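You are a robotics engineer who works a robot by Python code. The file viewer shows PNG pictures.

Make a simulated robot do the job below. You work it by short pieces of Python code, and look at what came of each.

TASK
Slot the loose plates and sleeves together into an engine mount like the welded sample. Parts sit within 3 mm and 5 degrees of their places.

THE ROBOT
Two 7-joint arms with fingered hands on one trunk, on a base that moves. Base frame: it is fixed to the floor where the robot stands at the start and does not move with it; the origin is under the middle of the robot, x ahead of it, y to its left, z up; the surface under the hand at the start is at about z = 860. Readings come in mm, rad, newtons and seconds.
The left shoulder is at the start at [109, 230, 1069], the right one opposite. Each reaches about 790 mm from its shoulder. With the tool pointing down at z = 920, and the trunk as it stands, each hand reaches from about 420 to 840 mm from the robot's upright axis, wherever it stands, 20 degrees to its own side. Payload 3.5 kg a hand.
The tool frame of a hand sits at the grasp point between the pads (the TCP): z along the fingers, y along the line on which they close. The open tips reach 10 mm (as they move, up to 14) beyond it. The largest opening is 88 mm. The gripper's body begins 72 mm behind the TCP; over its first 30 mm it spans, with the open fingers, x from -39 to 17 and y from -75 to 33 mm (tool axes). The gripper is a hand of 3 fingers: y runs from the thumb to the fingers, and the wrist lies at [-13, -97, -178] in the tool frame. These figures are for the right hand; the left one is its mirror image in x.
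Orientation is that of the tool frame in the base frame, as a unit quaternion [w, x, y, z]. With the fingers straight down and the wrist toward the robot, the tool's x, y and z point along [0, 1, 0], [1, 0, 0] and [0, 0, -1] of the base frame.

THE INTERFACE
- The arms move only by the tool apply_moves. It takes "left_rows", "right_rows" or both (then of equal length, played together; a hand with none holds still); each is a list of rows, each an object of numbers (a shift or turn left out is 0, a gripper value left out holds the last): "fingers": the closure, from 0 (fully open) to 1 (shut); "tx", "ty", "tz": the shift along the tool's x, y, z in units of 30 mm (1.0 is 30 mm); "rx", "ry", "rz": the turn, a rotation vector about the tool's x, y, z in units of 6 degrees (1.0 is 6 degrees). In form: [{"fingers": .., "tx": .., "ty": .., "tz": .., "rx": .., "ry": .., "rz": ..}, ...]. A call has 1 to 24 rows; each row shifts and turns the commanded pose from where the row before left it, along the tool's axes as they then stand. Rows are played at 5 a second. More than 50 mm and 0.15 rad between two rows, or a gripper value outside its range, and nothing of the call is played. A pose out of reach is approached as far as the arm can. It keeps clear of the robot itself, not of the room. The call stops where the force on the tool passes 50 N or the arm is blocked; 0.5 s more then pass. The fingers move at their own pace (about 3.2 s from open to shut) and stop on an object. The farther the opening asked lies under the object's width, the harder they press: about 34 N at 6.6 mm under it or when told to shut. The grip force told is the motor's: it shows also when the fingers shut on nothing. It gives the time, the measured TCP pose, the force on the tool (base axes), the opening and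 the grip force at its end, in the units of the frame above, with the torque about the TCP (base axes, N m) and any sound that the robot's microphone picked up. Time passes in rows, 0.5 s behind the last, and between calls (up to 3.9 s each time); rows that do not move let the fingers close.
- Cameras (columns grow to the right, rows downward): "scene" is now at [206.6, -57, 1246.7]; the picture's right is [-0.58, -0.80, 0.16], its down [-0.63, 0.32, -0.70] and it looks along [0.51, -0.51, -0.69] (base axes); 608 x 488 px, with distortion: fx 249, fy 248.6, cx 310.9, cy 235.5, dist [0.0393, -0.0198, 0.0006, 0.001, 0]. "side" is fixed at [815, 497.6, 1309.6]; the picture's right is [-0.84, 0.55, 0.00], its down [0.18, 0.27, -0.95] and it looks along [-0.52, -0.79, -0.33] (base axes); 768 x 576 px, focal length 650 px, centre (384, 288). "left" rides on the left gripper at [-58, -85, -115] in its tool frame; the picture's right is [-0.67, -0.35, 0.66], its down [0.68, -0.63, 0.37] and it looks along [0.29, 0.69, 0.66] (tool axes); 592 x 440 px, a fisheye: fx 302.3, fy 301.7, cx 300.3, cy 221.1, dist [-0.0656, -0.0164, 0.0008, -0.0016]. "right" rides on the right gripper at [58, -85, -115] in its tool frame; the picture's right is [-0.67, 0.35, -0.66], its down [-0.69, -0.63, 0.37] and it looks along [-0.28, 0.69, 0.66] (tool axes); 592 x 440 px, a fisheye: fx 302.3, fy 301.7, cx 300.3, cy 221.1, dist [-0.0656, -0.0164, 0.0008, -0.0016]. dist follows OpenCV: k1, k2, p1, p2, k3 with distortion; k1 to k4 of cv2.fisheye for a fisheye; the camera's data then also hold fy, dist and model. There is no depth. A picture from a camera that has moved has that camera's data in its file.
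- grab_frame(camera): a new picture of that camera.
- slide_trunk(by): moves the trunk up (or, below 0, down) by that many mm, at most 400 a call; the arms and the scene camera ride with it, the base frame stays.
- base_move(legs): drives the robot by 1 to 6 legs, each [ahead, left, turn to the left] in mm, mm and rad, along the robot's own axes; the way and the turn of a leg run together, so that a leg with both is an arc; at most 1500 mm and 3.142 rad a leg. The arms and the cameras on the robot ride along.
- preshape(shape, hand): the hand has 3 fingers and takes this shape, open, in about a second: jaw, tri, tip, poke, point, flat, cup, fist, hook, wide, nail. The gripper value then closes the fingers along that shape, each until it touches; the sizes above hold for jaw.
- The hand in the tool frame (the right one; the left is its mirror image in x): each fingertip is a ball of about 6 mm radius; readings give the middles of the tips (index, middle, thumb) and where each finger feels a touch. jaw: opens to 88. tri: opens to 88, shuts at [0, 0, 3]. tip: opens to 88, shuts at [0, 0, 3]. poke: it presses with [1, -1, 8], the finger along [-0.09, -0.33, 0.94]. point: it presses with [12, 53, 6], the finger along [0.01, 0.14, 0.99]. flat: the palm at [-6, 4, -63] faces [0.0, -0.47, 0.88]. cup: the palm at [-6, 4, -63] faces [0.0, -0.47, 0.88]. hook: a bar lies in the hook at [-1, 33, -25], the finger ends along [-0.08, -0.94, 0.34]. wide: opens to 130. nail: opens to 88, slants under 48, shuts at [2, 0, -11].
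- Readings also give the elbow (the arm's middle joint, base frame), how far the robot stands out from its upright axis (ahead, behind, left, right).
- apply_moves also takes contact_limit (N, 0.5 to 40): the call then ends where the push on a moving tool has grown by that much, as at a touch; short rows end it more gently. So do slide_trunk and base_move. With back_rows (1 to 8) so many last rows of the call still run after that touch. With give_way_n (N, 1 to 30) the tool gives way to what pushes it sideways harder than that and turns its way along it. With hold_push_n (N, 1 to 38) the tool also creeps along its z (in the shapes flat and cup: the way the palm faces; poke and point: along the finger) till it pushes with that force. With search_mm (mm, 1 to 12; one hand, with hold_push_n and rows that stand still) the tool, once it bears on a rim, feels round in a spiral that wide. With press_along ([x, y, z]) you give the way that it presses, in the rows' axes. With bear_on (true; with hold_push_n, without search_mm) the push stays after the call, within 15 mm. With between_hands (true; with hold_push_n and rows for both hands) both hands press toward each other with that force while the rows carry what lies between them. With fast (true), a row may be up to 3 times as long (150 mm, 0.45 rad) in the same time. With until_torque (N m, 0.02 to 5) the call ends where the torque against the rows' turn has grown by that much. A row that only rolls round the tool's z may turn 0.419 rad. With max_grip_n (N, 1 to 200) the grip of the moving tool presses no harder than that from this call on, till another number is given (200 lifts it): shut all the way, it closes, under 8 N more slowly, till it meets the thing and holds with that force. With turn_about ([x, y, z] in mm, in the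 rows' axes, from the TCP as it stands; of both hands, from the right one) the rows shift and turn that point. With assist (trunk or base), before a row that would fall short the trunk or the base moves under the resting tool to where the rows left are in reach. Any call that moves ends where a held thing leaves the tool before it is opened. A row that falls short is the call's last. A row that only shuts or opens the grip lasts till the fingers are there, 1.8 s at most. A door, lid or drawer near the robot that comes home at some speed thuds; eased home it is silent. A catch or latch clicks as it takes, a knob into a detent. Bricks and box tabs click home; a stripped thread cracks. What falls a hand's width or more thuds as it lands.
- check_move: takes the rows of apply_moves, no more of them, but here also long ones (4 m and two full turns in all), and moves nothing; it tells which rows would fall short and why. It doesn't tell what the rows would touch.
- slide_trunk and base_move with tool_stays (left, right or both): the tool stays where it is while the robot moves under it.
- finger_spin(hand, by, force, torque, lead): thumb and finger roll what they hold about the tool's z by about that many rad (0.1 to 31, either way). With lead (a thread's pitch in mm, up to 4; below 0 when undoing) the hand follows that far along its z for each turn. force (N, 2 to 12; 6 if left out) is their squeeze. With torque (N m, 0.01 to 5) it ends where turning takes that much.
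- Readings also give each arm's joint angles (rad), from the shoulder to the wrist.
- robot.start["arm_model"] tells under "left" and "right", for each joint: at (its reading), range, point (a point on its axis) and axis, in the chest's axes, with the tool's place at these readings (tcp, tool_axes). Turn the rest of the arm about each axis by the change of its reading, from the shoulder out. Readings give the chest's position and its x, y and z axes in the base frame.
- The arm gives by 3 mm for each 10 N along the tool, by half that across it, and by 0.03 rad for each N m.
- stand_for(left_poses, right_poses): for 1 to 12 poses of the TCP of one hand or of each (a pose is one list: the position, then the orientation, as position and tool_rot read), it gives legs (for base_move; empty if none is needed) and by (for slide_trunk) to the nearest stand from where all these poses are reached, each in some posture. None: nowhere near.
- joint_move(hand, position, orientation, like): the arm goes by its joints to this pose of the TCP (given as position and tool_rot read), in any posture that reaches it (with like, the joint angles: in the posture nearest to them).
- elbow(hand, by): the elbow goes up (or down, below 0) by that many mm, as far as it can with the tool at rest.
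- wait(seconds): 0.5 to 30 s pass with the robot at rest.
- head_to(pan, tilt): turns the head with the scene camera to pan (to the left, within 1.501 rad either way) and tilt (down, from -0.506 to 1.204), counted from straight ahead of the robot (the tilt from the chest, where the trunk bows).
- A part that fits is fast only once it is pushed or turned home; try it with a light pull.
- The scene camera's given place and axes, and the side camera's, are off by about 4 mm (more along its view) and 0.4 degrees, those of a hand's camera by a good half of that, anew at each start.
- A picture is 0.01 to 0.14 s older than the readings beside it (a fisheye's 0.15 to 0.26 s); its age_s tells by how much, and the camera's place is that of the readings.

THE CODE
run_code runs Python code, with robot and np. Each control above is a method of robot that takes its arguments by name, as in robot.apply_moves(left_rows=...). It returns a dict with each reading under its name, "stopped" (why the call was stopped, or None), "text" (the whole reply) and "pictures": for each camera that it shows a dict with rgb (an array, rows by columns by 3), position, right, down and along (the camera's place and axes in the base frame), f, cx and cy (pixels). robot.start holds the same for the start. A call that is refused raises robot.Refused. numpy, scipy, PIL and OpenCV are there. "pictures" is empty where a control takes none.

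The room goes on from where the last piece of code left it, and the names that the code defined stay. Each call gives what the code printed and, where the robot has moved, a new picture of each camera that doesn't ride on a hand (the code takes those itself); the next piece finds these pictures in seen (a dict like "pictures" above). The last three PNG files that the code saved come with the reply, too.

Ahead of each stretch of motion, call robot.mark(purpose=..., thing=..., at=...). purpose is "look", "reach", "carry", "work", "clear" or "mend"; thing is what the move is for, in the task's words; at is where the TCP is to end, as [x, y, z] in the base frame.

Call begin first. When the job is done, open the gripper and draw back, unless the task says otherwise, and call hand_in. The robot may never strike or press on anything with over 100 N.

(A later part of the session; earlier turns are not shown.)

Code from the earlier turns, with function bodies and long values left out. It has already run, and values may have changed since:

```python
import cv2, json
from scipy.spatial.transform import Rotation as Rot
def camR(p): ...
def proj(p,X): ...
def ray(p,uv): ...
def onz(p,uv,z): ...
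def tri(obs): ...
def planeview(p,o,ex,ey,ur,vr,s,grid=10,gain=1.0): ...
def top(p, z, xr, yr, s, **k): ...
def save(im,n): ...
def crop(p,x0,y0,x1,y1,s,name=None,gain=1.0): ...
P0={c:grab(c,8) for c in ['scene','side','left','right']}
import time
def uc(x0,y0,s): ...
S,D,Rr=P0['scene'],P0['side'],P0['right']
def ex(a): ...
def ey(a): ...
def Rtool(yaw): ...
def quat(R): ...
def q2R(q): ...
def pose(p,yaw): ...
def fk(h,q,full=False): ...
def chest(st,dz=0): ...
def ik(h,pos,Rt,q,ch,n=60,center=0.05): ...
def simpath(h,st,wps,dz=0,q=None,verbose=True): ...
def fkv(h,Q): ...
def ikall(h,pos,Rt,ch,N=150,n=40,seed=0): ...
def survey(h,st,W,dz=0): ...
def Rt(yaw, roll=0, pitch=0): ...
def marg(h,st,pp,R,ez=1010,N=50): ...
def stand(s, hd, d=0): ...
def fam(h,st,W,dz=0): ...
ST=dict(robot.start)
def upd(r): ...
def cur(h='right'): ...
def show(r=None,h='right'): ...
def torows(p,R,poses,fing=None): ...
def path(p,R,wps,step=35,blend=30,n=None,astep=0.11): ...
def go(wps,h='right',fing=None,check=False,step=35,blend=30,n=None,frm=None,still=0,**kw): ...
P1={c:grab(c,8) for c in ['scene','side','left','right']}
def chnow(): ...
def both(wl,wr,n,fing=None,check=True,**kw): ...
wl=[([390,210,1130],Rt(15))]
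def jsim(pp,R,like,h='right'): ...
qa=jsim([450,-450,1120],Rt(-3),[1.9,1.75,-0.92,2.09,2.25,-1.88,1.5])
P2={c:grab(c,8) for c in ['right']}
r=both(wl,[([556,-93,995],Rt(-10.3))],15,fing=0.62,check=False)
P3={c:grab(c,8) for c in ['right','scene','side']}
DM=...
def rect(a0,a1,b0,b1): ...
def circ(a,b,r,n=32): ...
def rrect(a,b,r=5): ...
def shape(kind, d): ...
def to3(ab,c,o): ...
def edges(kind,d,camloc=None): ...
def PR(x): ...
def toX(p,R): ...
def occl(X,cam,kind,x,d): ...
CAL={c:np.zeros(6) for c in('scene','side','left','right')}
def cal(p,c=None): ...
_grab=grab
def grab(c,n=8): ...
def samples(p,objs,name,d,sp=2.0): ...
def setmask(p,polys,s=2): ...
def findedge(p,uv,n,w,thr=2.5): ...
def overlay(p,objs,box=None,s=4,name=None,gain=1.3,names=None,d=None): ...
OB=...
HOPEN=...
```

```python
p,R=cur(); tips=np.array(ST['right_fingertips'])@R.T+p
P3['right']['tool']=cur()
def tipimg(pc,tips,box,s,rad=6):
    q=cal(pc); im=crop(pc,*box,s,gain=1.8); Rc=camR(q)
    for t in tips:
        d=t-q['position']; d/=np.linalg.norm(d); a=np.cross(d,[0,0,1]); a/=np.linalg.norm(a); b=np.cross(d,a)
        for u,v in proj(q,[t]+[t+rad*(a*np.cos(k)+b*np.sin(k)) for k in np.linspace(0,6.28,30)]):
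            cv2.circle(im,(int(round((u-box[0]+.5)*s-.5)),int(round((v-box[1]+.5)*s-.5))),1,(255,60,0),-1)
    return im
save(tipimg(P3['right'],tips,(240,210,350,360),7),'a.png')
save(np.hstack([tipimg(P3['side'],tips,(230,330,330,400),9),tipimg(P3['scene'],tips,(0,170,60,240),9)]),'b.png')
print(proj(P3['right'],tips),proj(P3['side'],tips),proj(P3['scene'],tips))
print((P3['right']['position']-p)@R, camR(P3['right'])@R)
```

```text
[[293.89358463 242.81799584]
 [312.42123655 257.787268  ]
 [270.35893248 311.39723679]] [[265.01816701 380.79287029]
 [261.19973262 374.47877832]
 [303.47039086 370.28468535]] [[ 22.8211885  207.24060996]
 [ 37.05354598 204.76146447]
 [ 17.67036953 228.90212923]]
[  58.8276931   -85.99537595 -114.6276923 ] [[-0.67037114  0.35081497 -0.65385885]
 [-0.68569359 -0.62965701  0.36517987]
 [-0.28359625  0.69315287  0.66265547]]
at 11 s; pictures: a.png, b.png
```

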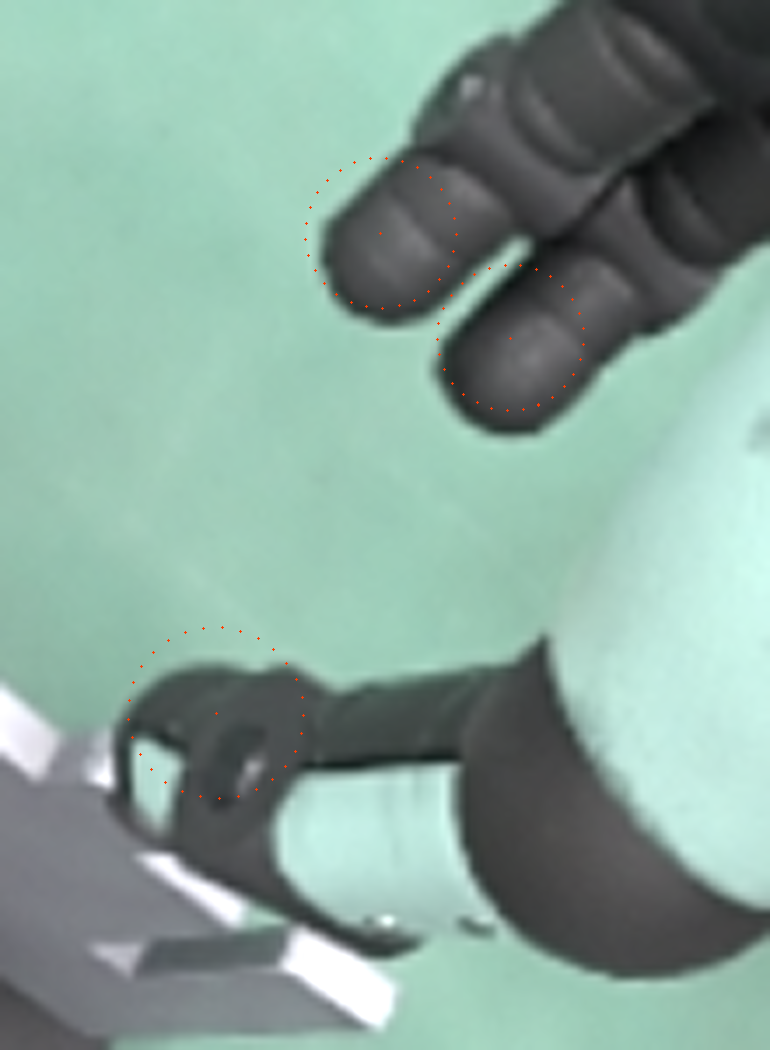

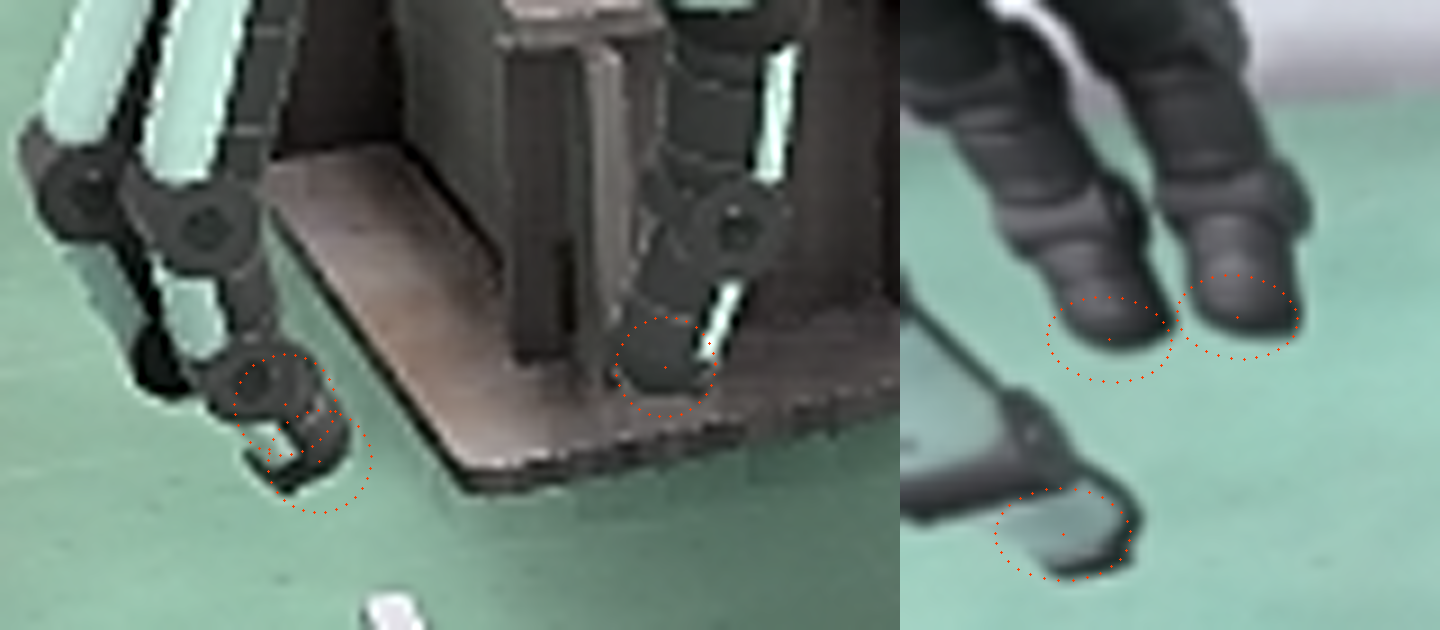

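```python
_shape=shape
def shape(kind,d):
    if kind=='rail': return [rect(-40.5,40.5,0,18)],(-12.5,12.5),'v'
    return _shape(kind,d)
CSIG={'scene':[4,4,6,.4,.4,.4],'side':[4,4,6,.4,.4,.4],'right':[2.2]*3+[.25]*3,'left':[2.2]*3+[.25]*3}
def cal(p,c=None,v=None):
    c=(CAL[p['cam']] if c is None else c)+(p.get('dv',0) if v is None else v)
    R=camR(p); q=dict(p); q['position']=p['position']+c[:3]@R
    R2=Rot.from_rotvec(c[3:],degrees=True).as_matrix()@R; q['right'],q['down'],q['along']=R2; return q
def fit(views,free,dims=(),cams=(),ws=(3,2,1.5,1.2),dv=None,pts=(),pri=None,verbose=True,sig=0.6,thr=2.5):
    # views: (pic, names to fit, other occluder names); free: {name: idx list}; poses live in OB
    D0={k:DM[k] for k in dims}; X0={k:OB[k][1].copy() for k in free}
    for w in ws:
        obs=[]
        for vi,(p,names,occ) in enumerate(views):
            q=cal(p); objs={k:OB[k] for k in list(names)+list(occ)}
            for k in names:
                I,S_,uv,n,cl=samples(q,objs,k,DM); m,ok,g=findedge(p,uv,n,w,thr)
                if ok.any(): obs.append((vi,k,I[ok],S_[ok],m[ok],n[ok],cl,np.minimum(1,np.sqrt(g[ok]/12))))
        x0=np.concatenate([[DM[k] for k in dims]]+[OB[k][1][i] for k,i in free.items()]+[CAL[c] for c in cams]+([p.get('dv',np.zeros(6)) for p,_,_ in views] if dv else []))
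        def put(x):
            j=0
            for k in dims: DM[k]=float(x[j]); j+=1
            for k,i in free.items(): OB[k][1][i]=x[j:j+len(i)]; j+=len(i)
            for c in cams: CAL[c]=x[j:j+6].copy(); j+=6
            if dv:
                for p,_,_ in views: p['dv']=x[j:j+6].copy(); j+=6
        def res(x,raw=False):
            put(x); qs=[cal(v[0]) for v in views]; r=[]; ch={}
            for vi,k,I,S_,m,n,cl,wt in obs:
                kind,xx=OB[k]
                if kind[:3]=='tub' or kind not in ch: ch[kind]=edges(kind,DM,cl)
                A,B=ch[kind]; o,R=PR(xx)
                e=((proj(qs[vi],(A[I]+(B-A)[I]*S_[:,None])@R.T+o)-m)*n).sum(1)
                r.append(e if raw else e*wt/sig)
            if raw: return r
            r.append(np.array([(DM[k]-D0[k])/2 for k in dims]))
            for k,i in free.items():
                r.append((OB[k][1][i]-X0[k][i])/5)
                if pri and k in pri: r.append((OB[k][1]-pri[k][0])/np.array(pri[k][1]))
            for c in cams: r.append(CAL[c]/CSIG[c])
            if dv:
                for p,_,_ in views: r.append(p['dv']/np.array([dv[0]]*3+[dv[1]]*3))
            for p,X,uv,s in pts: r.append((proj(cal(p),X)[0]-uv)/s)
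            return np.concatenate(r)
        x=x0.astype(float)
        for it in range(2):
            r0=res(x); J=np.stack([(res(x+1e-3*np.eye(len(x))[j])-r0)/1e-3 for j in range(len(x))],1)
            e0=np.concatenate(res(x,True)); ne=len(e0); wt=np.concatenate([o[-1] for o in obs])/sig; dx=np.zeros(len(x))
            for k in range(8):
                W=np.ones(len(r0)); e=e0+J[:ne]@dx/wt; W[:ne]=1/(1+(e/(w*0.33))**2)
                H=J.T@(J*W[:,None]); dx=-np.linalg.solve(H,J.T@(W*r0))
            x=x+dx
            if np.abs(dx).max()<0.5: break
        put(x)
    sdv=np.sqrt(np.diag(np.linalg.inv(H)))
    if verbose:
        print('res',[(o[0],o[1],len(e),round(float(np.median(abs(e))),2)) for o,e in zip(obs,res(x,True))])
        if dims: print({k:round(DM[k],2) for k in dims})
        j=len(dims)
        for k,i in free.items(): print(k,OB[k][1].round(2),'sd',sdv[j:j+len(i)].round(2)); j+=len(i)
        for c in cams: print(c,CAL[c].round(2),'sd',sdv[j:j+6].round(2)); j+=6
        if dv:
            for p,_,_ in views: print('  dv',p['cam'],p['dv'].round(2))
np.set_printoptions(suppress=True,linewidth=200)
for k in 'ABGP': OB['r'+k]=['rail',np.r_[OB[k][1][:2]-[1,0],865,-10.3,0,0]]; OB[k][1][0]-=1
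for k in('base','top','c1','c2'): OB[k][1][0]-=1
DM['ty']=60.
CAL['right']=np.array([0,-1.5,0,0,0,0.]); CAL['scene']=np.r_[camR(S)@[-1,0,0],0,0,0]; CAL['side']=np.r_[camR(D)@[-1,0,0],0,0,0]
u=uc(240,210,7)
TP=[(P3['right'],tips[0],np.array(u(390,256)),1.0),(P3['right'],tips[1],np.array(u(507,364)),1.0)]
RL=['rA','rB','rG','rP']
VW=[(P3['right'],['B','G'],RL),(P1['right'],['base','top','c1','c2','t1','t2'],[]),(P0['right'],['base','top','c2','B','G','A'],RL),(P2['right'],['base','c1','t1','B'],RL),
 (P0['scene'],list('ABGP')+['base','top','c1','c2','t1','t2'],RL),(P1['scene'],list('ABGP')+['base','top','c1','c2','t1','t2'],RL),(P0['side'],list('ABGP')+['base','c1','t1'],RL)]
FR={k:[0,1,2,3] for k in['A','B','G','P','base','top']}; FR.update(c1=[0,1,2],c2=[0,1,2])
t0=time.time()
fit(VW,FR,cams=['right','scene','side'],ws=(3,3,2,2),pts=TP,dv=(0.5,0.08))
print(time.time()-t0)
overlay(P3['right'],OB,(40,220,320,440),4,'a.png',names=['B','G']); overlay(P1['right'],OB,(80,130,320,410),4,'b.png')
```

```text
res [(0, 'B', 257, 0.23), (0, 'G', 193, 0.13), (1, 'base', 317, 0.22), (1, 'top', 368, 0.58), (1, 'c1', 88, 0.92), (1, 'c2', 83, 0.63), (1, 't1', 33, 0.52), (1, 't2', 39, 0.51), (2, 'base', 208, 0.16), (2, 'top', 275, 0.74), (2, 'c2', 78, 0.34), (2, 'B', 107, 0.11), (2, 'G', 70, 0.13), (2, 'A', 67, 0.23), (3, 'base', 186, 0.23), (3, 'c1', 88, 0.81), (3, 't1', 40, 0.65), (3, 'B', 77, 0.13), (4, 'A', 171, 0.24), (4, 'B', 155, 0.14), (4, 'G', 119, 0.25), (4, 'P', 101, 0.12), (4, 'base', 218, 0.21), (4, 'top', 216, 0.37), (4, 'c1', 76, 0.24), (4, 'c2', 77, 0.26), (4, 't1', 38, 0.48), (4, 't2', 40, 0.5), (5, 'A', 139, 0.13), (5, 'B', 177, 0.24), (5, 'G', 137, 0.25), (5, 'P', 65, 0.13), (5, 'base', 238, 0.26), (5, 'top', 249, 0.51), (5, 'c1', 86, 0.35), (5, 'c2', 80, 0.31), (5, 't1',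 38, 0.52), (5, 't2', 38, 0.49), (6, 'A', 173, 0.13), (6, 'B', 177, 0.14), (6, 'G', 125, 0.12), (6, 'P', 111, 0.12), (6, 'base', 264, 0.24), (6, 'c1', 80, 0.36), (6, 't1', 49, 0.42)]
A [416.31 -65.09 870.45 -10.33   0.     0.  ] sd [0.78 0.71 0.93 0.09]
B [553.98 -90.66 870.06 -10.4    0.     0.  ] sd [0.77 0.69 0.92 0.08]
G [485.14 -77.97 864.69 -10.41   0.     0.  ] sd [0.77 0.7  0.93 0.09]
P [347.48 -52.28 864.89 -10.37   0.     0.  ] sd [0.79 0.75 0.95 0.13]
base [ 627.21 -631.62  865.44   -5.82    0.      0.  ] sd [0.93 0.72 0.97 0.11]
top [ 255.97 -638.01  879.45  -10.61    0.      0.  ] sd [0.94 0.78 0.98 0.12]
c1 [ 410.21 -624.82  945.69    0.      0.      0.  ] sd [0.92 0.73 0.96]
c2 [ 392.87 -724.78  944.87    0.      0.      0.  ] sd [0.99 0.77 1.  ]
right [ 0.59 -1.36 -1.54  0.07  0.15  0.14] sd [0.59 0.59 1.25 0.07 0.06 0.07]
scene [-1.98  3.02 -3.45  0.21 -0.22 -0.24] sd [0.77 0.66 1.33 0.07 0.08 0.08]
side [-0.31 -1.46 -1.53  0.14 -0.26  0.13] sd [1.39 1.19 0.98 0.09 0.1  0.09]
  dv right [-0.5  -0.78 -0.09 -0.07 -0.04 -0.09]
  dv right [ 1.26  0.97 -0.1   0.1  -0.04  0.09]
  dv right [-0.62 -0.11  0.    0.08  0.08 -0.02]
  dv right [-0.11 -0.15  0.11 -0.1   0.02  0.03]
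  dv scene [-0.09  0.22  0.3  -0.04  0.02 -0.02]
  dv scene [ 0.05 -0.17 -0.32  0.04 -0.03  0.01]
  dv side [-0.   -0.02 -0.01  0.01 -0.01  0.01]
5.417112588882446
at 11 s; pictures: a.png, b.png
```

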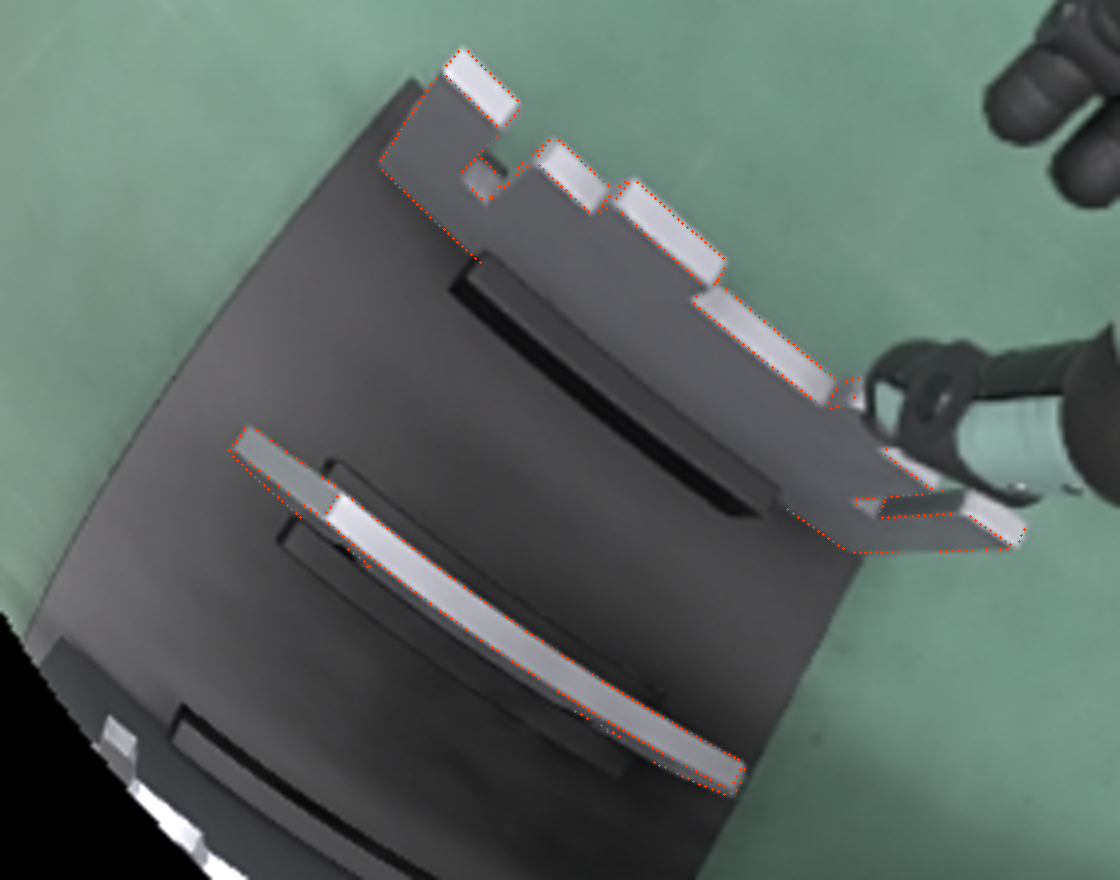

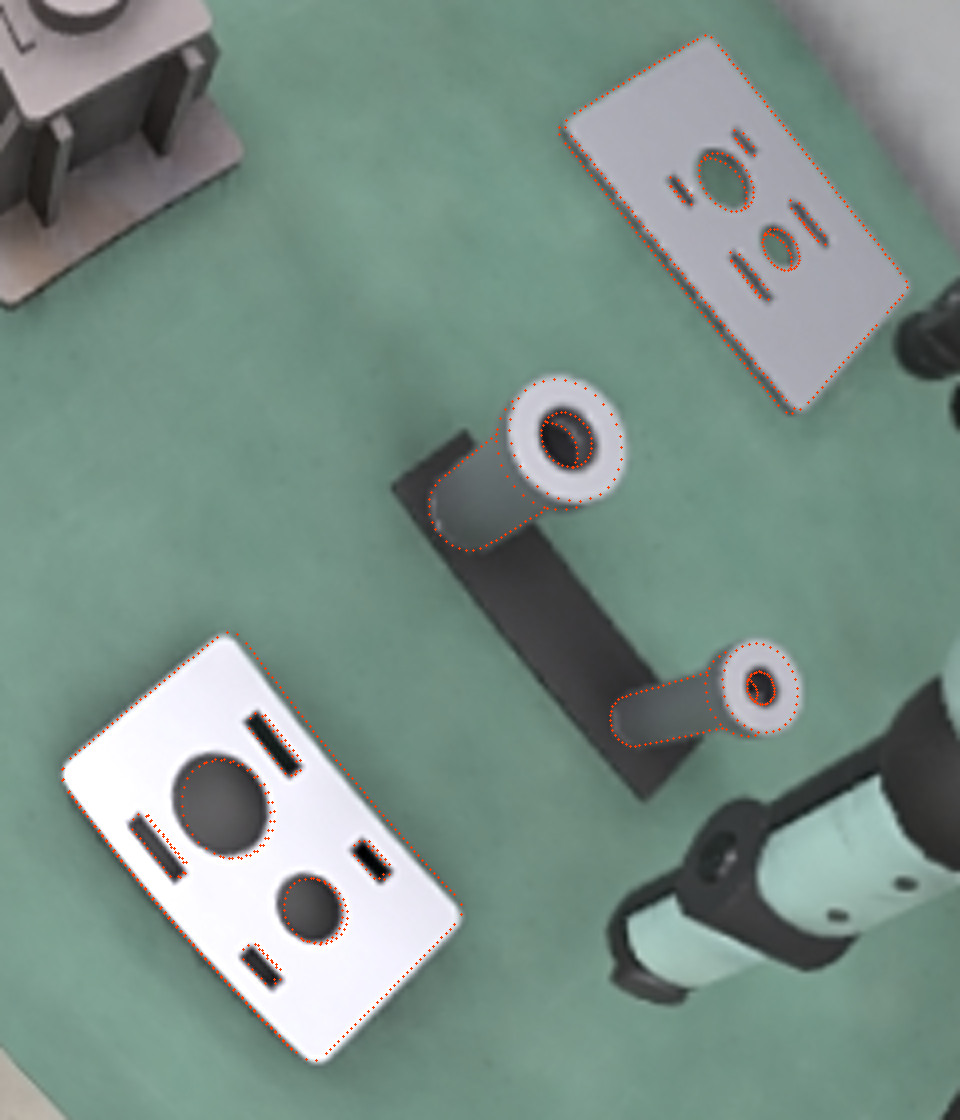

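```python
def edges(kind,d,camloc=None):
    loops,(c0,c1),o=shape(kind,d); A=[];B=[]
    if kind[:3]=='tub':
        r=d['R'+kind[3]]; a0=np.arctan2(camloc[1],camloc[0]); da=np.arccos(min(1,r/np.hypot(*camloc[:2])))
        l=np.array([[r*np.cos(a0+s*da),r*np.sin(a0+s*da)] for s in(-1,1)]); A.append(to3(l,c0+3,o));B.append(to3(l,c1,o))
        if d.get('tubend'): l=loops[0]; A.append(to3(l,c0,o));B.append(to3(np.roll(l,-1,0),c0,o))
    else:
      for l in loops:
        n=np.roll(l,-1,0)
        for c in((c0,c1) if o=='v' else (c1,)): A.append(to3(l,c,o));B.append(to3(n,c,o))
        if o=='v': A.append(to3(l,c0,o));B.append(to3(l,c1,o))
    return np.vstack(A),np.vstack(B)
OB['top'][1][2]+=2; OB['c1'][1][2]+=1; OB['c2'][1][2]+=1; DM['tx']=41
fit(VW,FR,cams=['right','scene','side'],ws=(2.5,2,1.5),pts=TP,dv=(0.5,0.08),verbose=False)
fit(VW,FR,dims=['t','L','H','sy','sw','sd','th','tl0','tl1','ts0','ts1','bx','by','sx','bw','ks0','ks1','kl0','kl1','hb','rb','hs','rs','cw','gw','gt','gh','cd','csw','tx','ty','tw','tc','R1','C1','I1','R2','C2','I2'],cams=['right','scene','side'],ws=(2,1.5,1.2,1.2),pts=TP,dv=(0.5,0.08))
overlay(P1['right'],OB,(80,130,320,410),4,'b.png')
```

```text
res [(0, 'B', 254, 0.09), (0, 'G', 187, 0.07), (1, 'base', 231, 0.07), (1, 'top', 258, 0.08), (1, 'c1', 64, 0.16), (1, 'c2', 64, 0.19), (1, 't1', 16, 0.06), (1, 't2', 19, 0.08), (2, 'base', 126, 0.08), (2, 'top', 180, 0.07), (2, 'c2', 64, 0.19), (2, 'B', 100, 0.07), (2, 'G', 70, 0.09), (2, 'A', 64, 0.18), (3, 'base', 118, 0.07), (3, 'c1', 64, 0.08), (3, 't1', 24, 0.12), (3, 'B', 76, 0.09), (4, 'A', 171, 0.17), (4, 'B', 156, 0.09), (4, 'G', 111, 0.2), (4, 'P', 100, 0.07), (4, 'base', 155, 0.08), (4, 'top', 152, 0.18), (4, 'c1', 64, 0.17), (4, 'c2', 64, 0.07), (4, 't1', 21, 0.06), (4, 't2', 23, 0.06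), (5, 'A', 142, 0.08), (5, 'B', 180, 0.18), (5, 'G', 137, 0.18), (5, 'P', 63, 0.07), (5, 'base', 168, 0.08), (5, 'top', 171, 0.17), (5, 'c1', 64, 0.18), (5, 'c2', 64, 0.08), (5, 't1', 21, 0.07), (5, 't2', 22, 0.06), (6, 'A', 170, 0.16), (6, 'B', 183, 0.17), (6, 'G', 121, 0.08), (6, 'P', 107, 0.08), (6, 'base', 186, 0.08), (6, 'c1', 64, 0.17), (6, 't1', 32, 0.2)]
{'t': 6.07, 'L': 67.72, 'H': 59.29, 'sy': 49.88, 'sw': 6.92, 'sd': 30.41, 'th': 9.1, 'tl0': 12.34, 'tl1': 33.77, 'ts0': -31.7, 'ts1': -18.37, 'bx': 59.9, 'by': 84.93, 'sx': 27.93, 'bw': 6.44, 'ks0': 19.76, 'ks1': 35.99, 'kl0': -38.18, 'kl1': -10.06, 'hb': 20.06, 'rb': 16.1, 'hs': -22.08, 'rs': 11.01, 'cw': 40.79, 'gw': 56.8, 'gt': 39.75, 'gh': 29.97, 'cd': 30.43, 'csw': 6.43, 'tx': 40.03, 'ty': 60.11, 'tw': 6.2, 'tc': 0.45, 'R1': 16.02, 'C1': 20.85, 'I1': 10.29, 'R2': 10.86, 'C2': 15.78, 'I2': 6.21}
A [416.68 -65.73 870.66 -10.41   0.     0.  ] sd [0.83 0.73 0.95 0.09]
B [554.24 -91.08 870.22 -10.41   0.     0.  ] sd [0.78 0.7  0.94 0.08]
G [485.48 -78.39 864.39 -10.42   0.     0.  ] sd [0.8  0.71 0.93 0.09]
P [347.88 -52.99 864.51 -10.41   0.     0.  ] sd [0.87 0.77 0.95 0.15]
base [ 626.76 -630.53  866.53   -5.83    0.      0.  ] sd [0.95 0.88 0.99 0.13]
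top [ 255.95 -635.72  882.43  -10.36    0.      0.  ] sd [1.02 0.92 1.01 0.12]
c1 [ 410.8  -623.02  946.69    0.      0.      0.  ] sd [0.95 0.84 0.96]
c2 [ 393.09 -721.75  946.3     0.      0.      0.  ] sd [1.02 0.95 1.01]
right [-0.66 -1.61 -0.58  0.03  0.05  0.11] sd [0.61 0.61 1.32 0.07 0.07 0.07]
scene [-1.55  2.57 -2.33  0.2  -0.14 -0.15] sd [0.89 0.71 1.42 0.08 0.09 0.08]
side [-1.56  0.15 -0.11  0.06 -0.32  0.1 ] sd [1.46 1.24 1.35 0.09 0.1  0.1 ]
  dv right [ 0.34 -0.46 -0.4  -0.01 -0.05 -0.04]
  dv right [ 0.49  0.27  0.26  0.06 -0.03  0.01]
  dv right [-0.51  0.1   0.29  0.05  0.1   0.  ]
  dv right [-0.36  0.01 -0.17 -0.09 -0.02  0.04]
  dv scene [-0.18  0.01  0.01 -0.01 -0.01  0.  ]
  dv scene [ 0.16  0.03 -0.03  0.02  0.   -0.01]
  dv side [-0.02  0.   -0.    0.   -0.01  0.  ]
at 11 s; pictures: b.png
```

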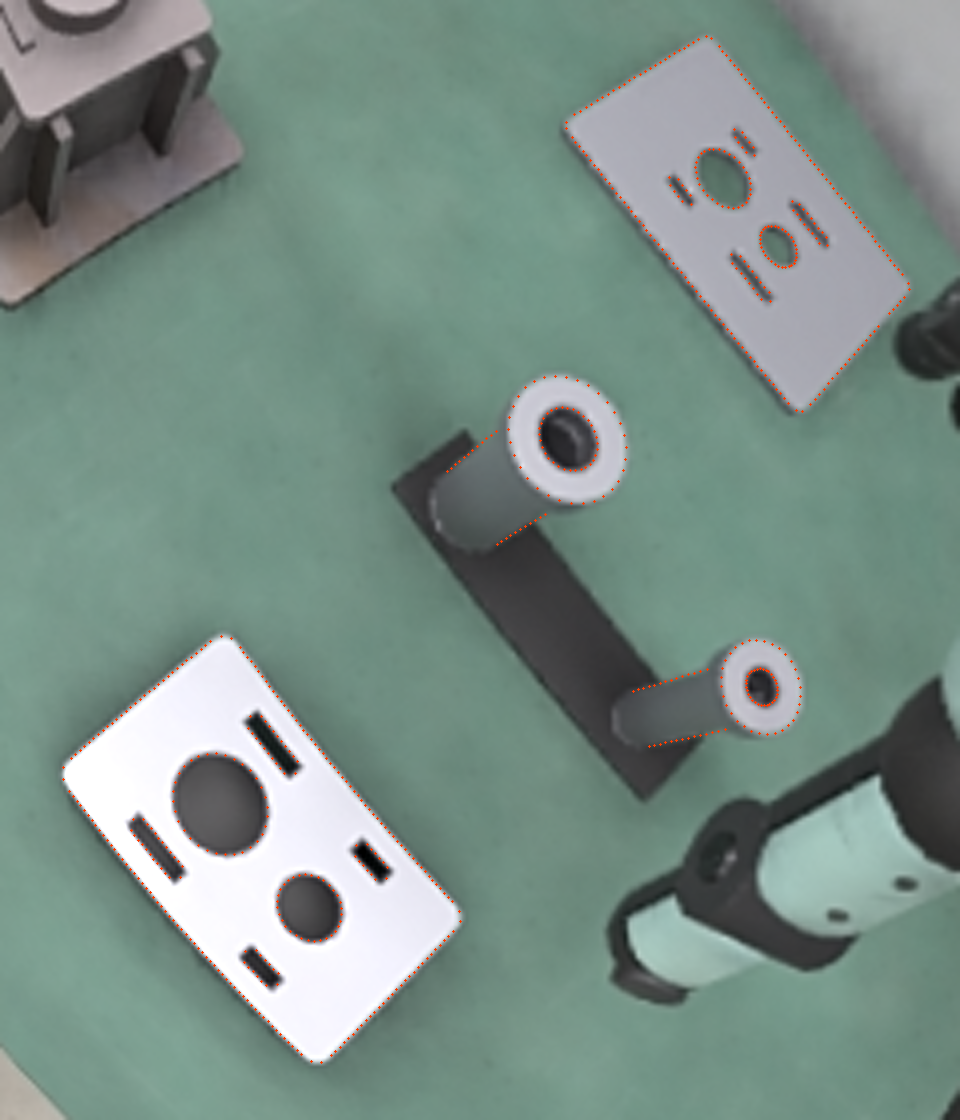

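```python
DM.update(t=6.,L=67.9,H=59.6,sy=50.,bx=60.,by=85.,sx=28.,hb=20.,hs=-22.,tx=40.,ty=60.,bs0=20.,bs1=36.,bl0=-38.,bl1=-10.)
OB0={k:[v[0],v[1].copy()] for k,v in OB.items()}
robot.mark(purpose='reach',thing='far side plate in the rack',at=[554.3,-91,920])
r=go([([554.3,-91.0,920],Rt(-10.4))],fing=0.76,step=20)
P4={c:grab(c) for c in ['right','scene','side']}
overlay(P4['right'],OB,(100,130,420,420),4,'a.png',names=['B'])
```

```text
t 12.7 stop None pos [554.3 -91.5 921.4] yaw -10.3 zax [ 0.003 -0.    -1.   ] F [0.6, 0.6, 0.9] T [0.01, 0.02, 0.01] gap 19.3 grip 0.1 
   q [1.977, 0.443, -1.344, 1.457, 1.714, -1.941, 2.278] elbow [391.8, -372.5, 1106.0] tips [[5.0, 17.1, 2.9], [-9.4, 17.4, 3.1], [0.0, -17.0, 3.0]]
at 13 s; pictures: scene, side, a.png
```

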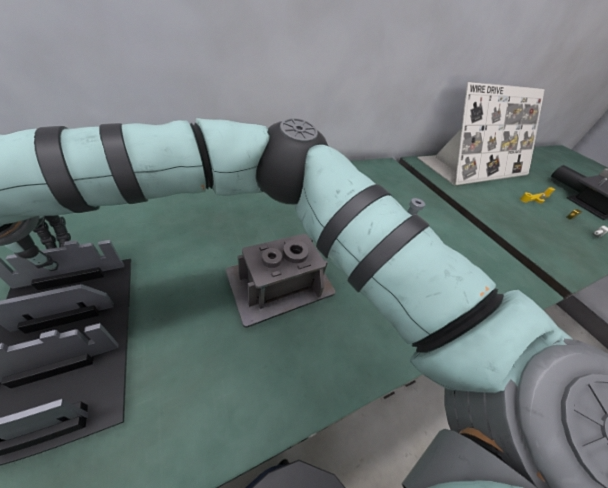

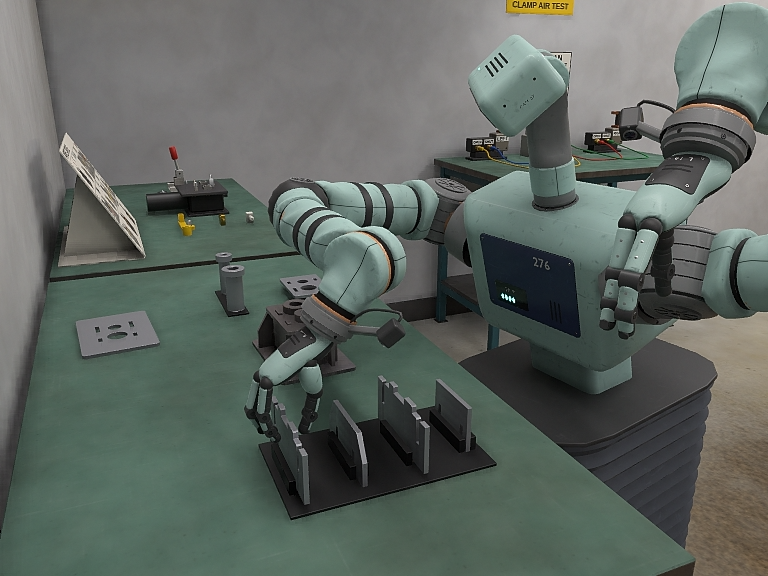

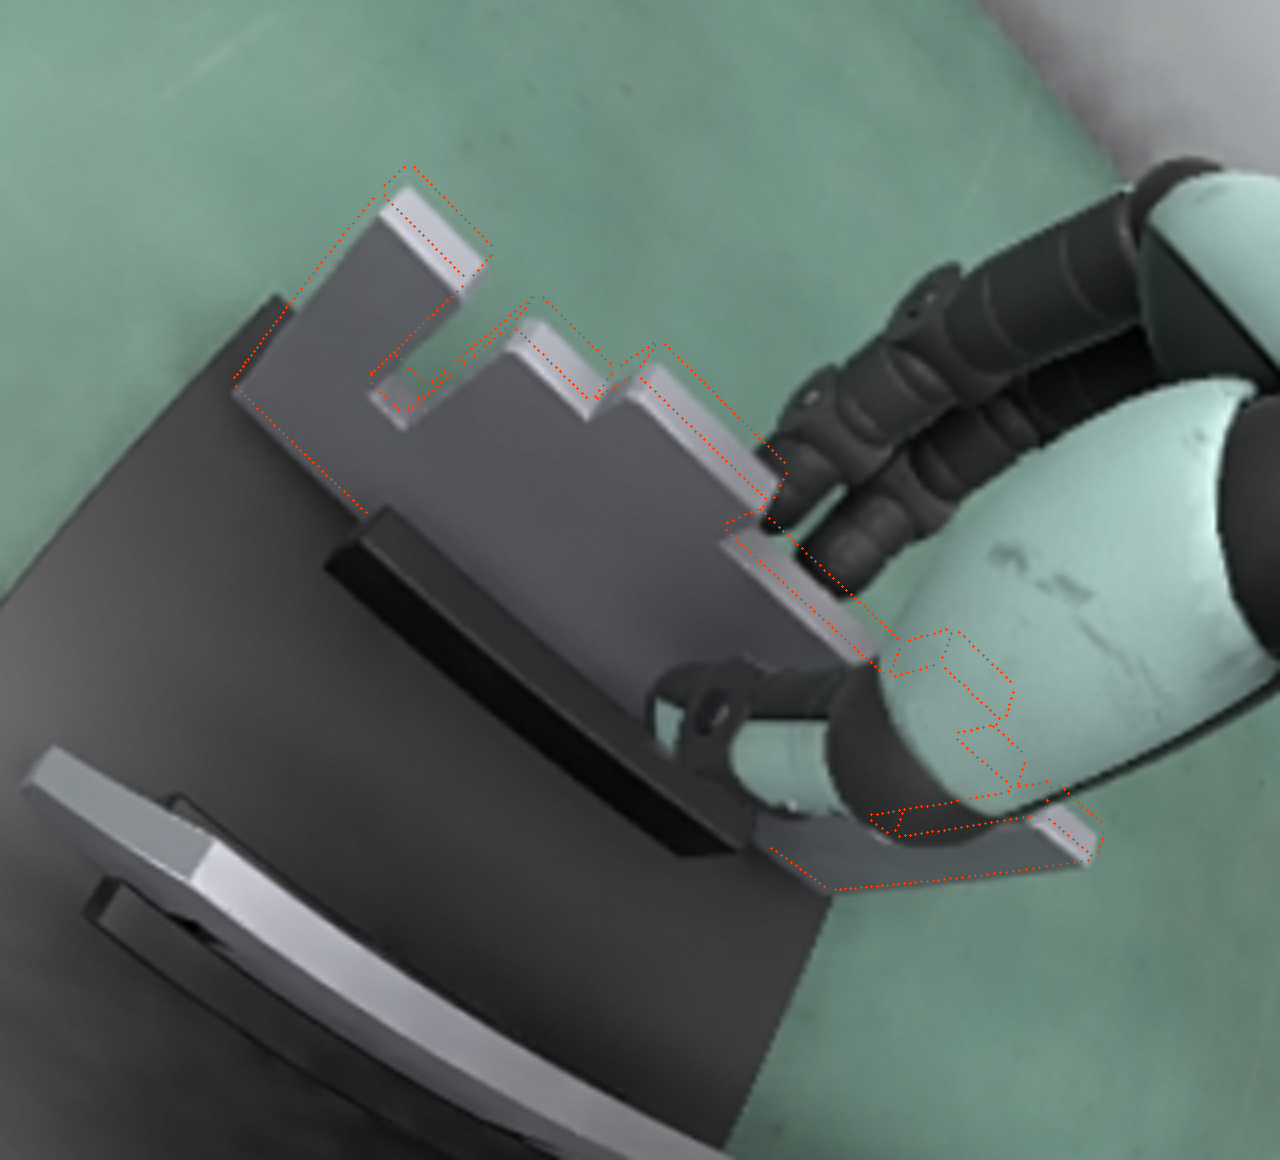

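```python
p2=grab('right'); print(P4['right']['position'],p2['position'],P4['right']['along'],p2['along'],p2['age_s'])
r=robot.grab_frame(camera='right'); print(r['text'],r['taken'])
HCL=[[[575,480],[610,435],[680,380],[790,330],[1184,380],[1184,880],[920,880],[920,750],[840,615],[700,680],[650,690],[570,670],[515,630],[520,590],[570,583],[625,585],[590,540]]]
setmask(p2,HCL); setmask(P4['right'],HCL)
for pp in (P4['right'],p2):
    OB['X']=['side',OB['B'][1]+[-1,-.5,-1,0,0,0]]
    fit([(pp,['X'],RL)],{'X':[0,1,2,3,4,5]},ws=(5,3,2,1.5))
p,R=cur(); print((p2['position']-p)@R)
overlay(p2,{'X':OB['X']},(100,130,420,420),4,'a.png')
```

```text
[ 479.5  -19.2 1035.8] [ 479.5  -19.2 1035.8] [ 0.6332 -0.4049 -0.6595] [ 0.6332 -0.4049 -0.6595] 0.178
taken 
res [(0, 'X', 307, 0.13)]
X [553.6  -92.4  867.79 -10.21  -0.11   0.26] sd [0.09 0.09 0.17 0.07 0.09 0.09]
res [(0, 'X', 309, 0.13)]
X [553.59 -92.39 867.79 -10.21  -0.1    0.26] sd [0.09 0.09 0.17 0.07 0.09 0.09]
[  57.7882543   -86.20039122 -114.62853143]
at 13 s; pictures: a.png
```

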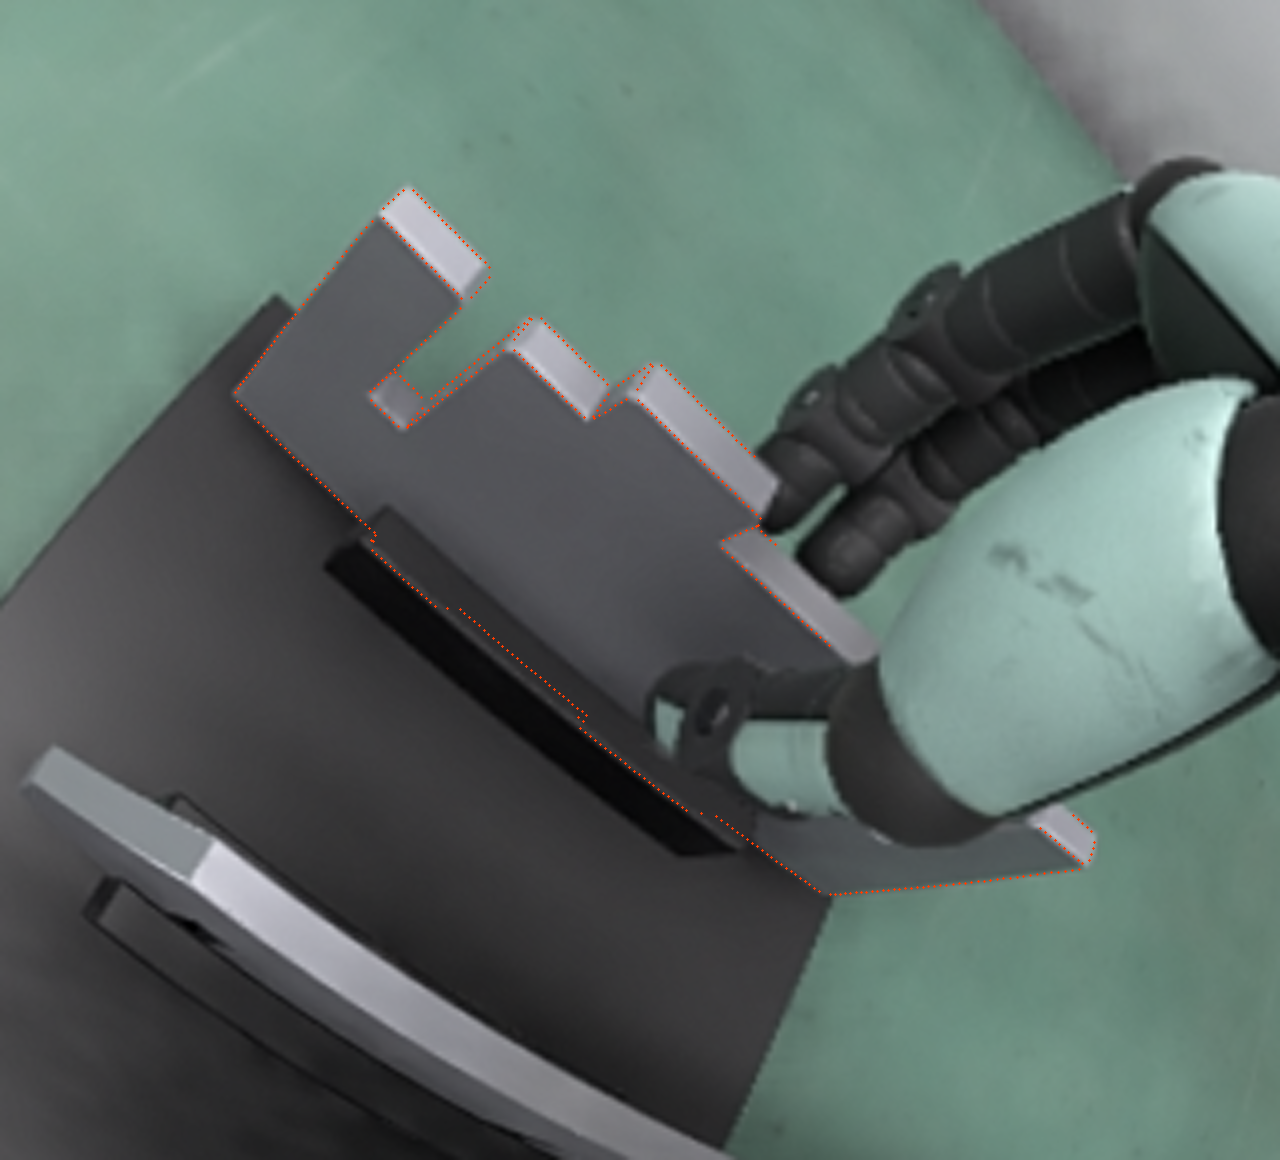

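```python
robot.mark(purpose='reach',thing='far side plate in the rack',at=[554.3,-91,920])
r=upd(robot.apply_moves(right_rows=[{'fingers':1.0},{},{}])); show(); print(r['text'])
P5={c:grab(c) for c in ['right','scene','side']}
HG=[[[555,500],[600,435],[680,380],[790,330],[1184,380],[1184,880],[920,880],[920,750],[840,610],[700,665],[640,680],[570,660],[520,615],[525,575],[570,568],[620,572],[585,545]]]
setmask(P5['right'],HG)
OB['X']=['side',OB['B'][1]+[-.5,-.5,-1,0,0,0]]
fit([(P5['right'],['X'],RL)],{'X':[0,1,2,3,4,5]},ws=(5,3,2,1.5))
overlay(P5['right'],{'X':OB['X']},(100,130,420,420),4,'a.png')
p,R=cur(); print((P5['right']['position']-p)@R)
```

```text
t 14.4 stop None pos [554.8 -91.3 921.4] yaw -10.4 zax [ 0.003 -0.    -1.   ] F [0.0, 1.2, 1.0] T [0.02, -0.11, -0.02] gap 0.0 grip 34.2 
   q [1.977, 0.443, -1.344, 1.459, 1.712, -1.941, 2.279] elbow [391.8, -372.5, 1106.0] tips [[5.4, 5.9, 4.0], [-10.0, 7.2, 2.7], [0.3, -5.9, 1.9]]
time_s: 14.4
left_position: [388.4, 212.1, 1131.5]
left_tool_rot: [0.0, 0.607, 0.794, -0.003]
left_wrist_force: [-0.2, 0.3, 0.3]
left_mean force: [-0.06, -0.09, -0.09]
left_ft_torque: [-0.01, 0.03, 0.02]
left_finger_gap: 87.9
left_grip_force: 0.1
left_shape: jaw
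left_fingertips: [[-4.8, 49.1, 2.2], [9.4, 49.9, 3.5], [0.2, -50.0, 1.2]]
left_joint angles: [2.354, 1.943, -1.312, 2.059, 2.389, -2.061, 1.546]
left_elbow: [95.3, 348.5, 1162.2]
right_position: [554.8, -91.3, 921.4]
right_tool_rot: [0.001, 0.768, 0.64, 0.001]
right_wrist_force: [0.0, 1.2, 1.0]
right_mean force: [0.36, -0.22, 0.24]
right_ft_torque: [0.02, -0.11, -0.02]
right_finger_gap: 0.0
right_grip_force: 34.2
right_shape: jaw
right_fingertips: [[5.4, 5.9, 4.0], [-10.0, 7.2, 2.7], [0.3, -5.9, 1.9]]
right_touch: [[5.3, 3.4, 3.6], [-9.4, 2.8, 2.1], [0.0, -3.2, 2.4]]
right_joint angles: [1.977, 0.443, -1.344, 1.459, 1.712, -1.941, 2.279]
right_elbow: [391.8, -372.5, 1106.0]
right joints allow a turn about the tool's z of: [0.873, -2.443]
trunk travel left (down, up): [-132.0, 322.0]
robot x, y, heading: [-26.2, -174.3, 0.03]
stands out: [622.0, 241.0, 590.0, 298.0]
chest position: [29.5, -170.7, 1048.6]
chest axes: [[0.9616, 0.0313, -0.2725], [-0.033, 0.9995, -0.0017], [0.2723, 0.0106, 0.9621]]
head pan, tilt: [-0.649, 0.553]
res [(0, 'X', 302, 0.14)]
X [553.82 -92.41 870.54 -10.24  -0.85   0.25] sd [0.08 0.1  0.16 0.07 0.09 0.09]
[  57.61947098  -86.48581926 -114.52938327]
at 14 s; pictures: scene, side, a.png
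```

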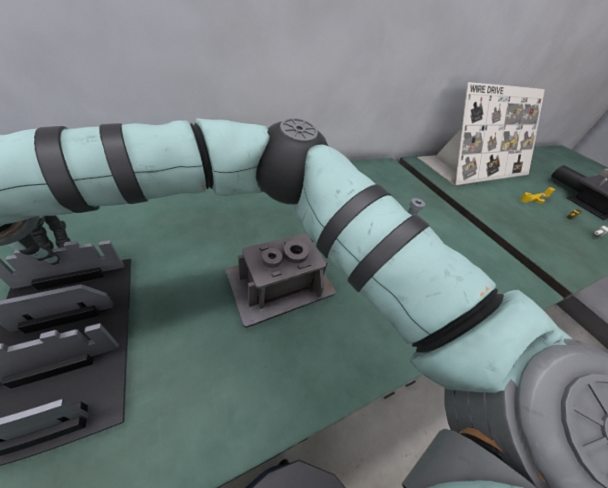

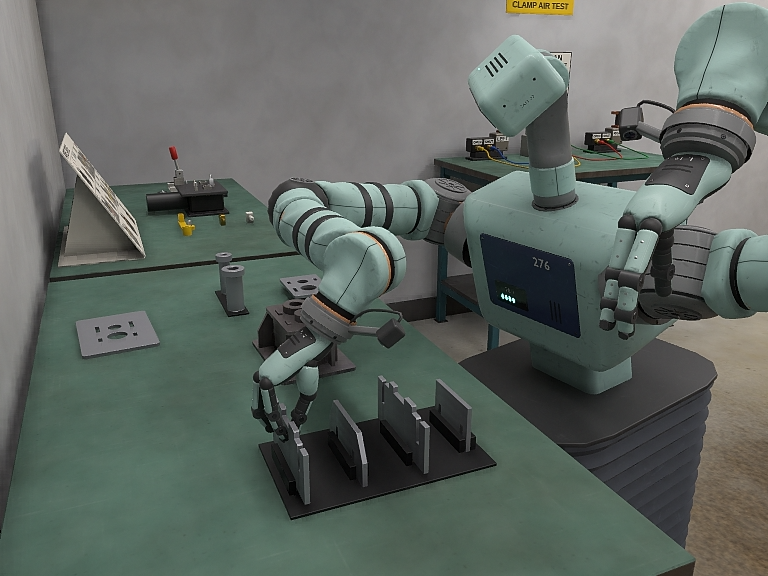

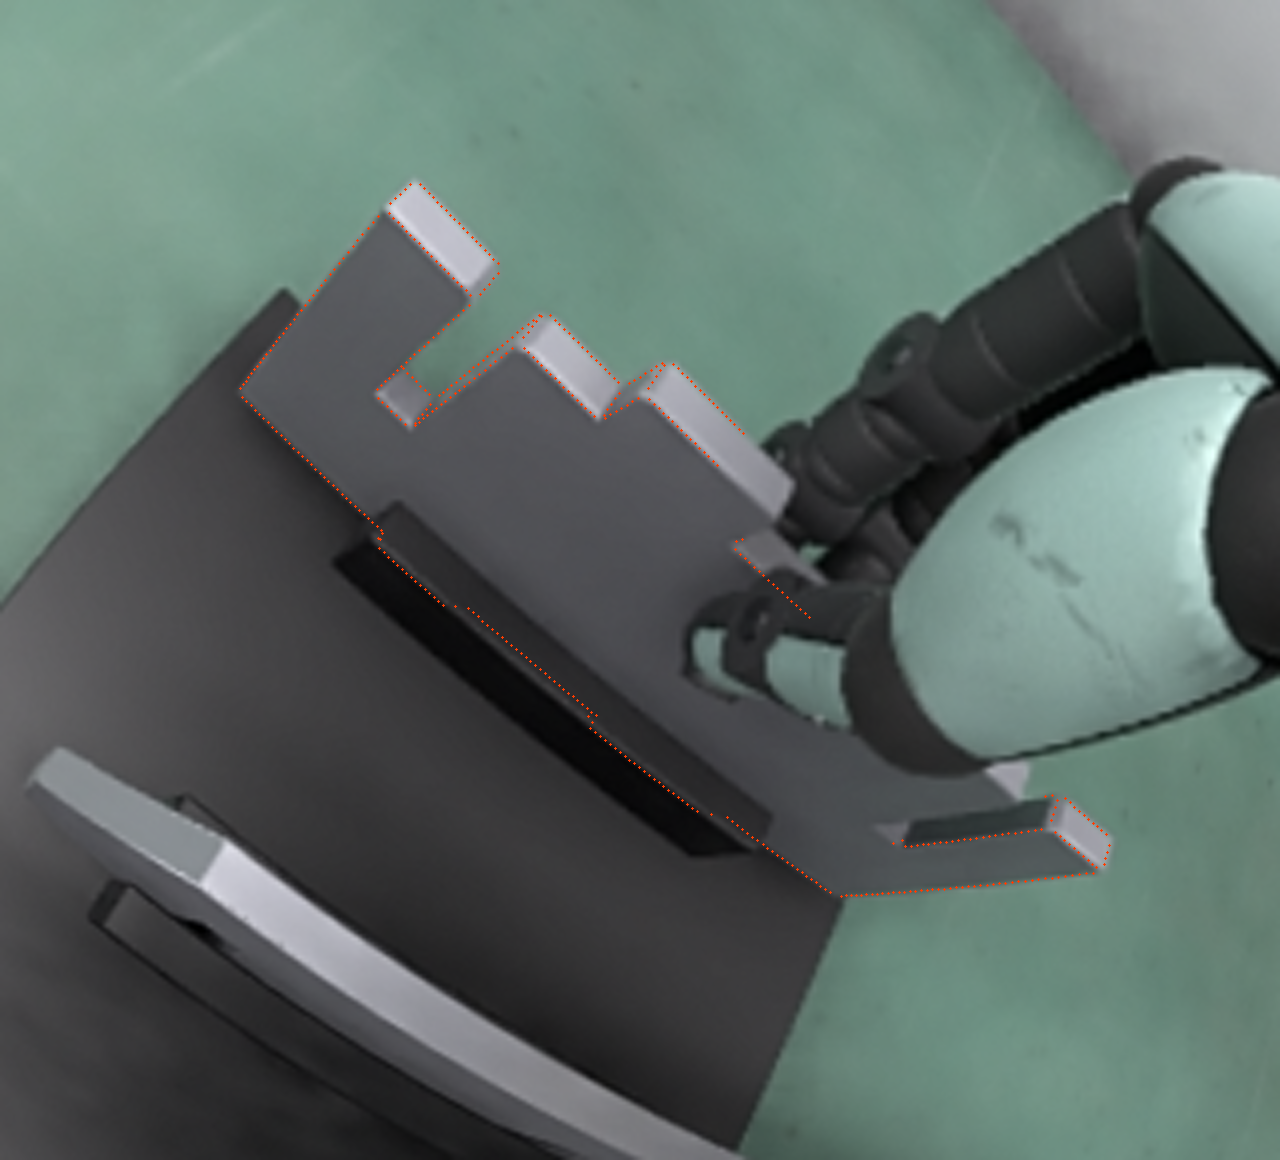

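```python
robot.mark(purpose='carry',thing='far side plate',at=[654.6,-633.4,917])
CMD=[np.array([554.5,-91.2,921.]),Rt(-10.4)]
x_before=OB['X'][1].copy(); p0,_=cur()
r=upd(robot.apply_moves(right_rows=[{'tz':-d/30} for d in (4,8,12,12,6)]+[{},{},{}])); show(); print(r.get('right_mean force'),r.get('right_touch'))
P6={c:grab(c) for c in ['right','scene','side']}
setmask(P6['right'],HG)
OB['X']=['side',x_before+np.r_[cur()[0]-p0,0,0,0]]
fit([(P6['right'],['X'],[])],{'X':[0,1,2,3,4,5]},ws=(8,5,3,2,1.5))
overlay(P6['right'],{'X':OB['X']},(140,160,400,380),5,'a.png',gain=1.6)
overlay(P6['side'],{'X':OB['X']},(230,330,350,480),6,'b.png',gain=1.6)
```

```text
t 16.1 stop None pos [553.9 -89.6 963.6] yaw -10.3 zax [ 0.001 -0.002 -1.   ] F [-0.6, -0.4, -4.1] T [0.0, -0.01, 0.01] gap 0.0 grip 34.8 
   q [2.054, 0.459, -1.314, 1.429, 1.81, -1.99, 2.258] elbow [387.1, -367.2, 1130.1] tips [[5.4, 5.9, 4.0], [-10.0, 7.2, 2.7], [0.3, -5.9, 1.9]]
[-0.11, 0.0, -4.14] [[5.3, 3.0, 3.3], [-10.1, 3.2, 3.9], [0.4, -2.9, 1.8]]
res [(0, 'X', 374, 0.22)]
X [551.08 -90.95 913.38 -10.27   2.38  -0.69] sd [0.07 0.09 0.15 0.07 0.08 0.09]
at 16 s; pictures: scene, side, a.png, b.png
```

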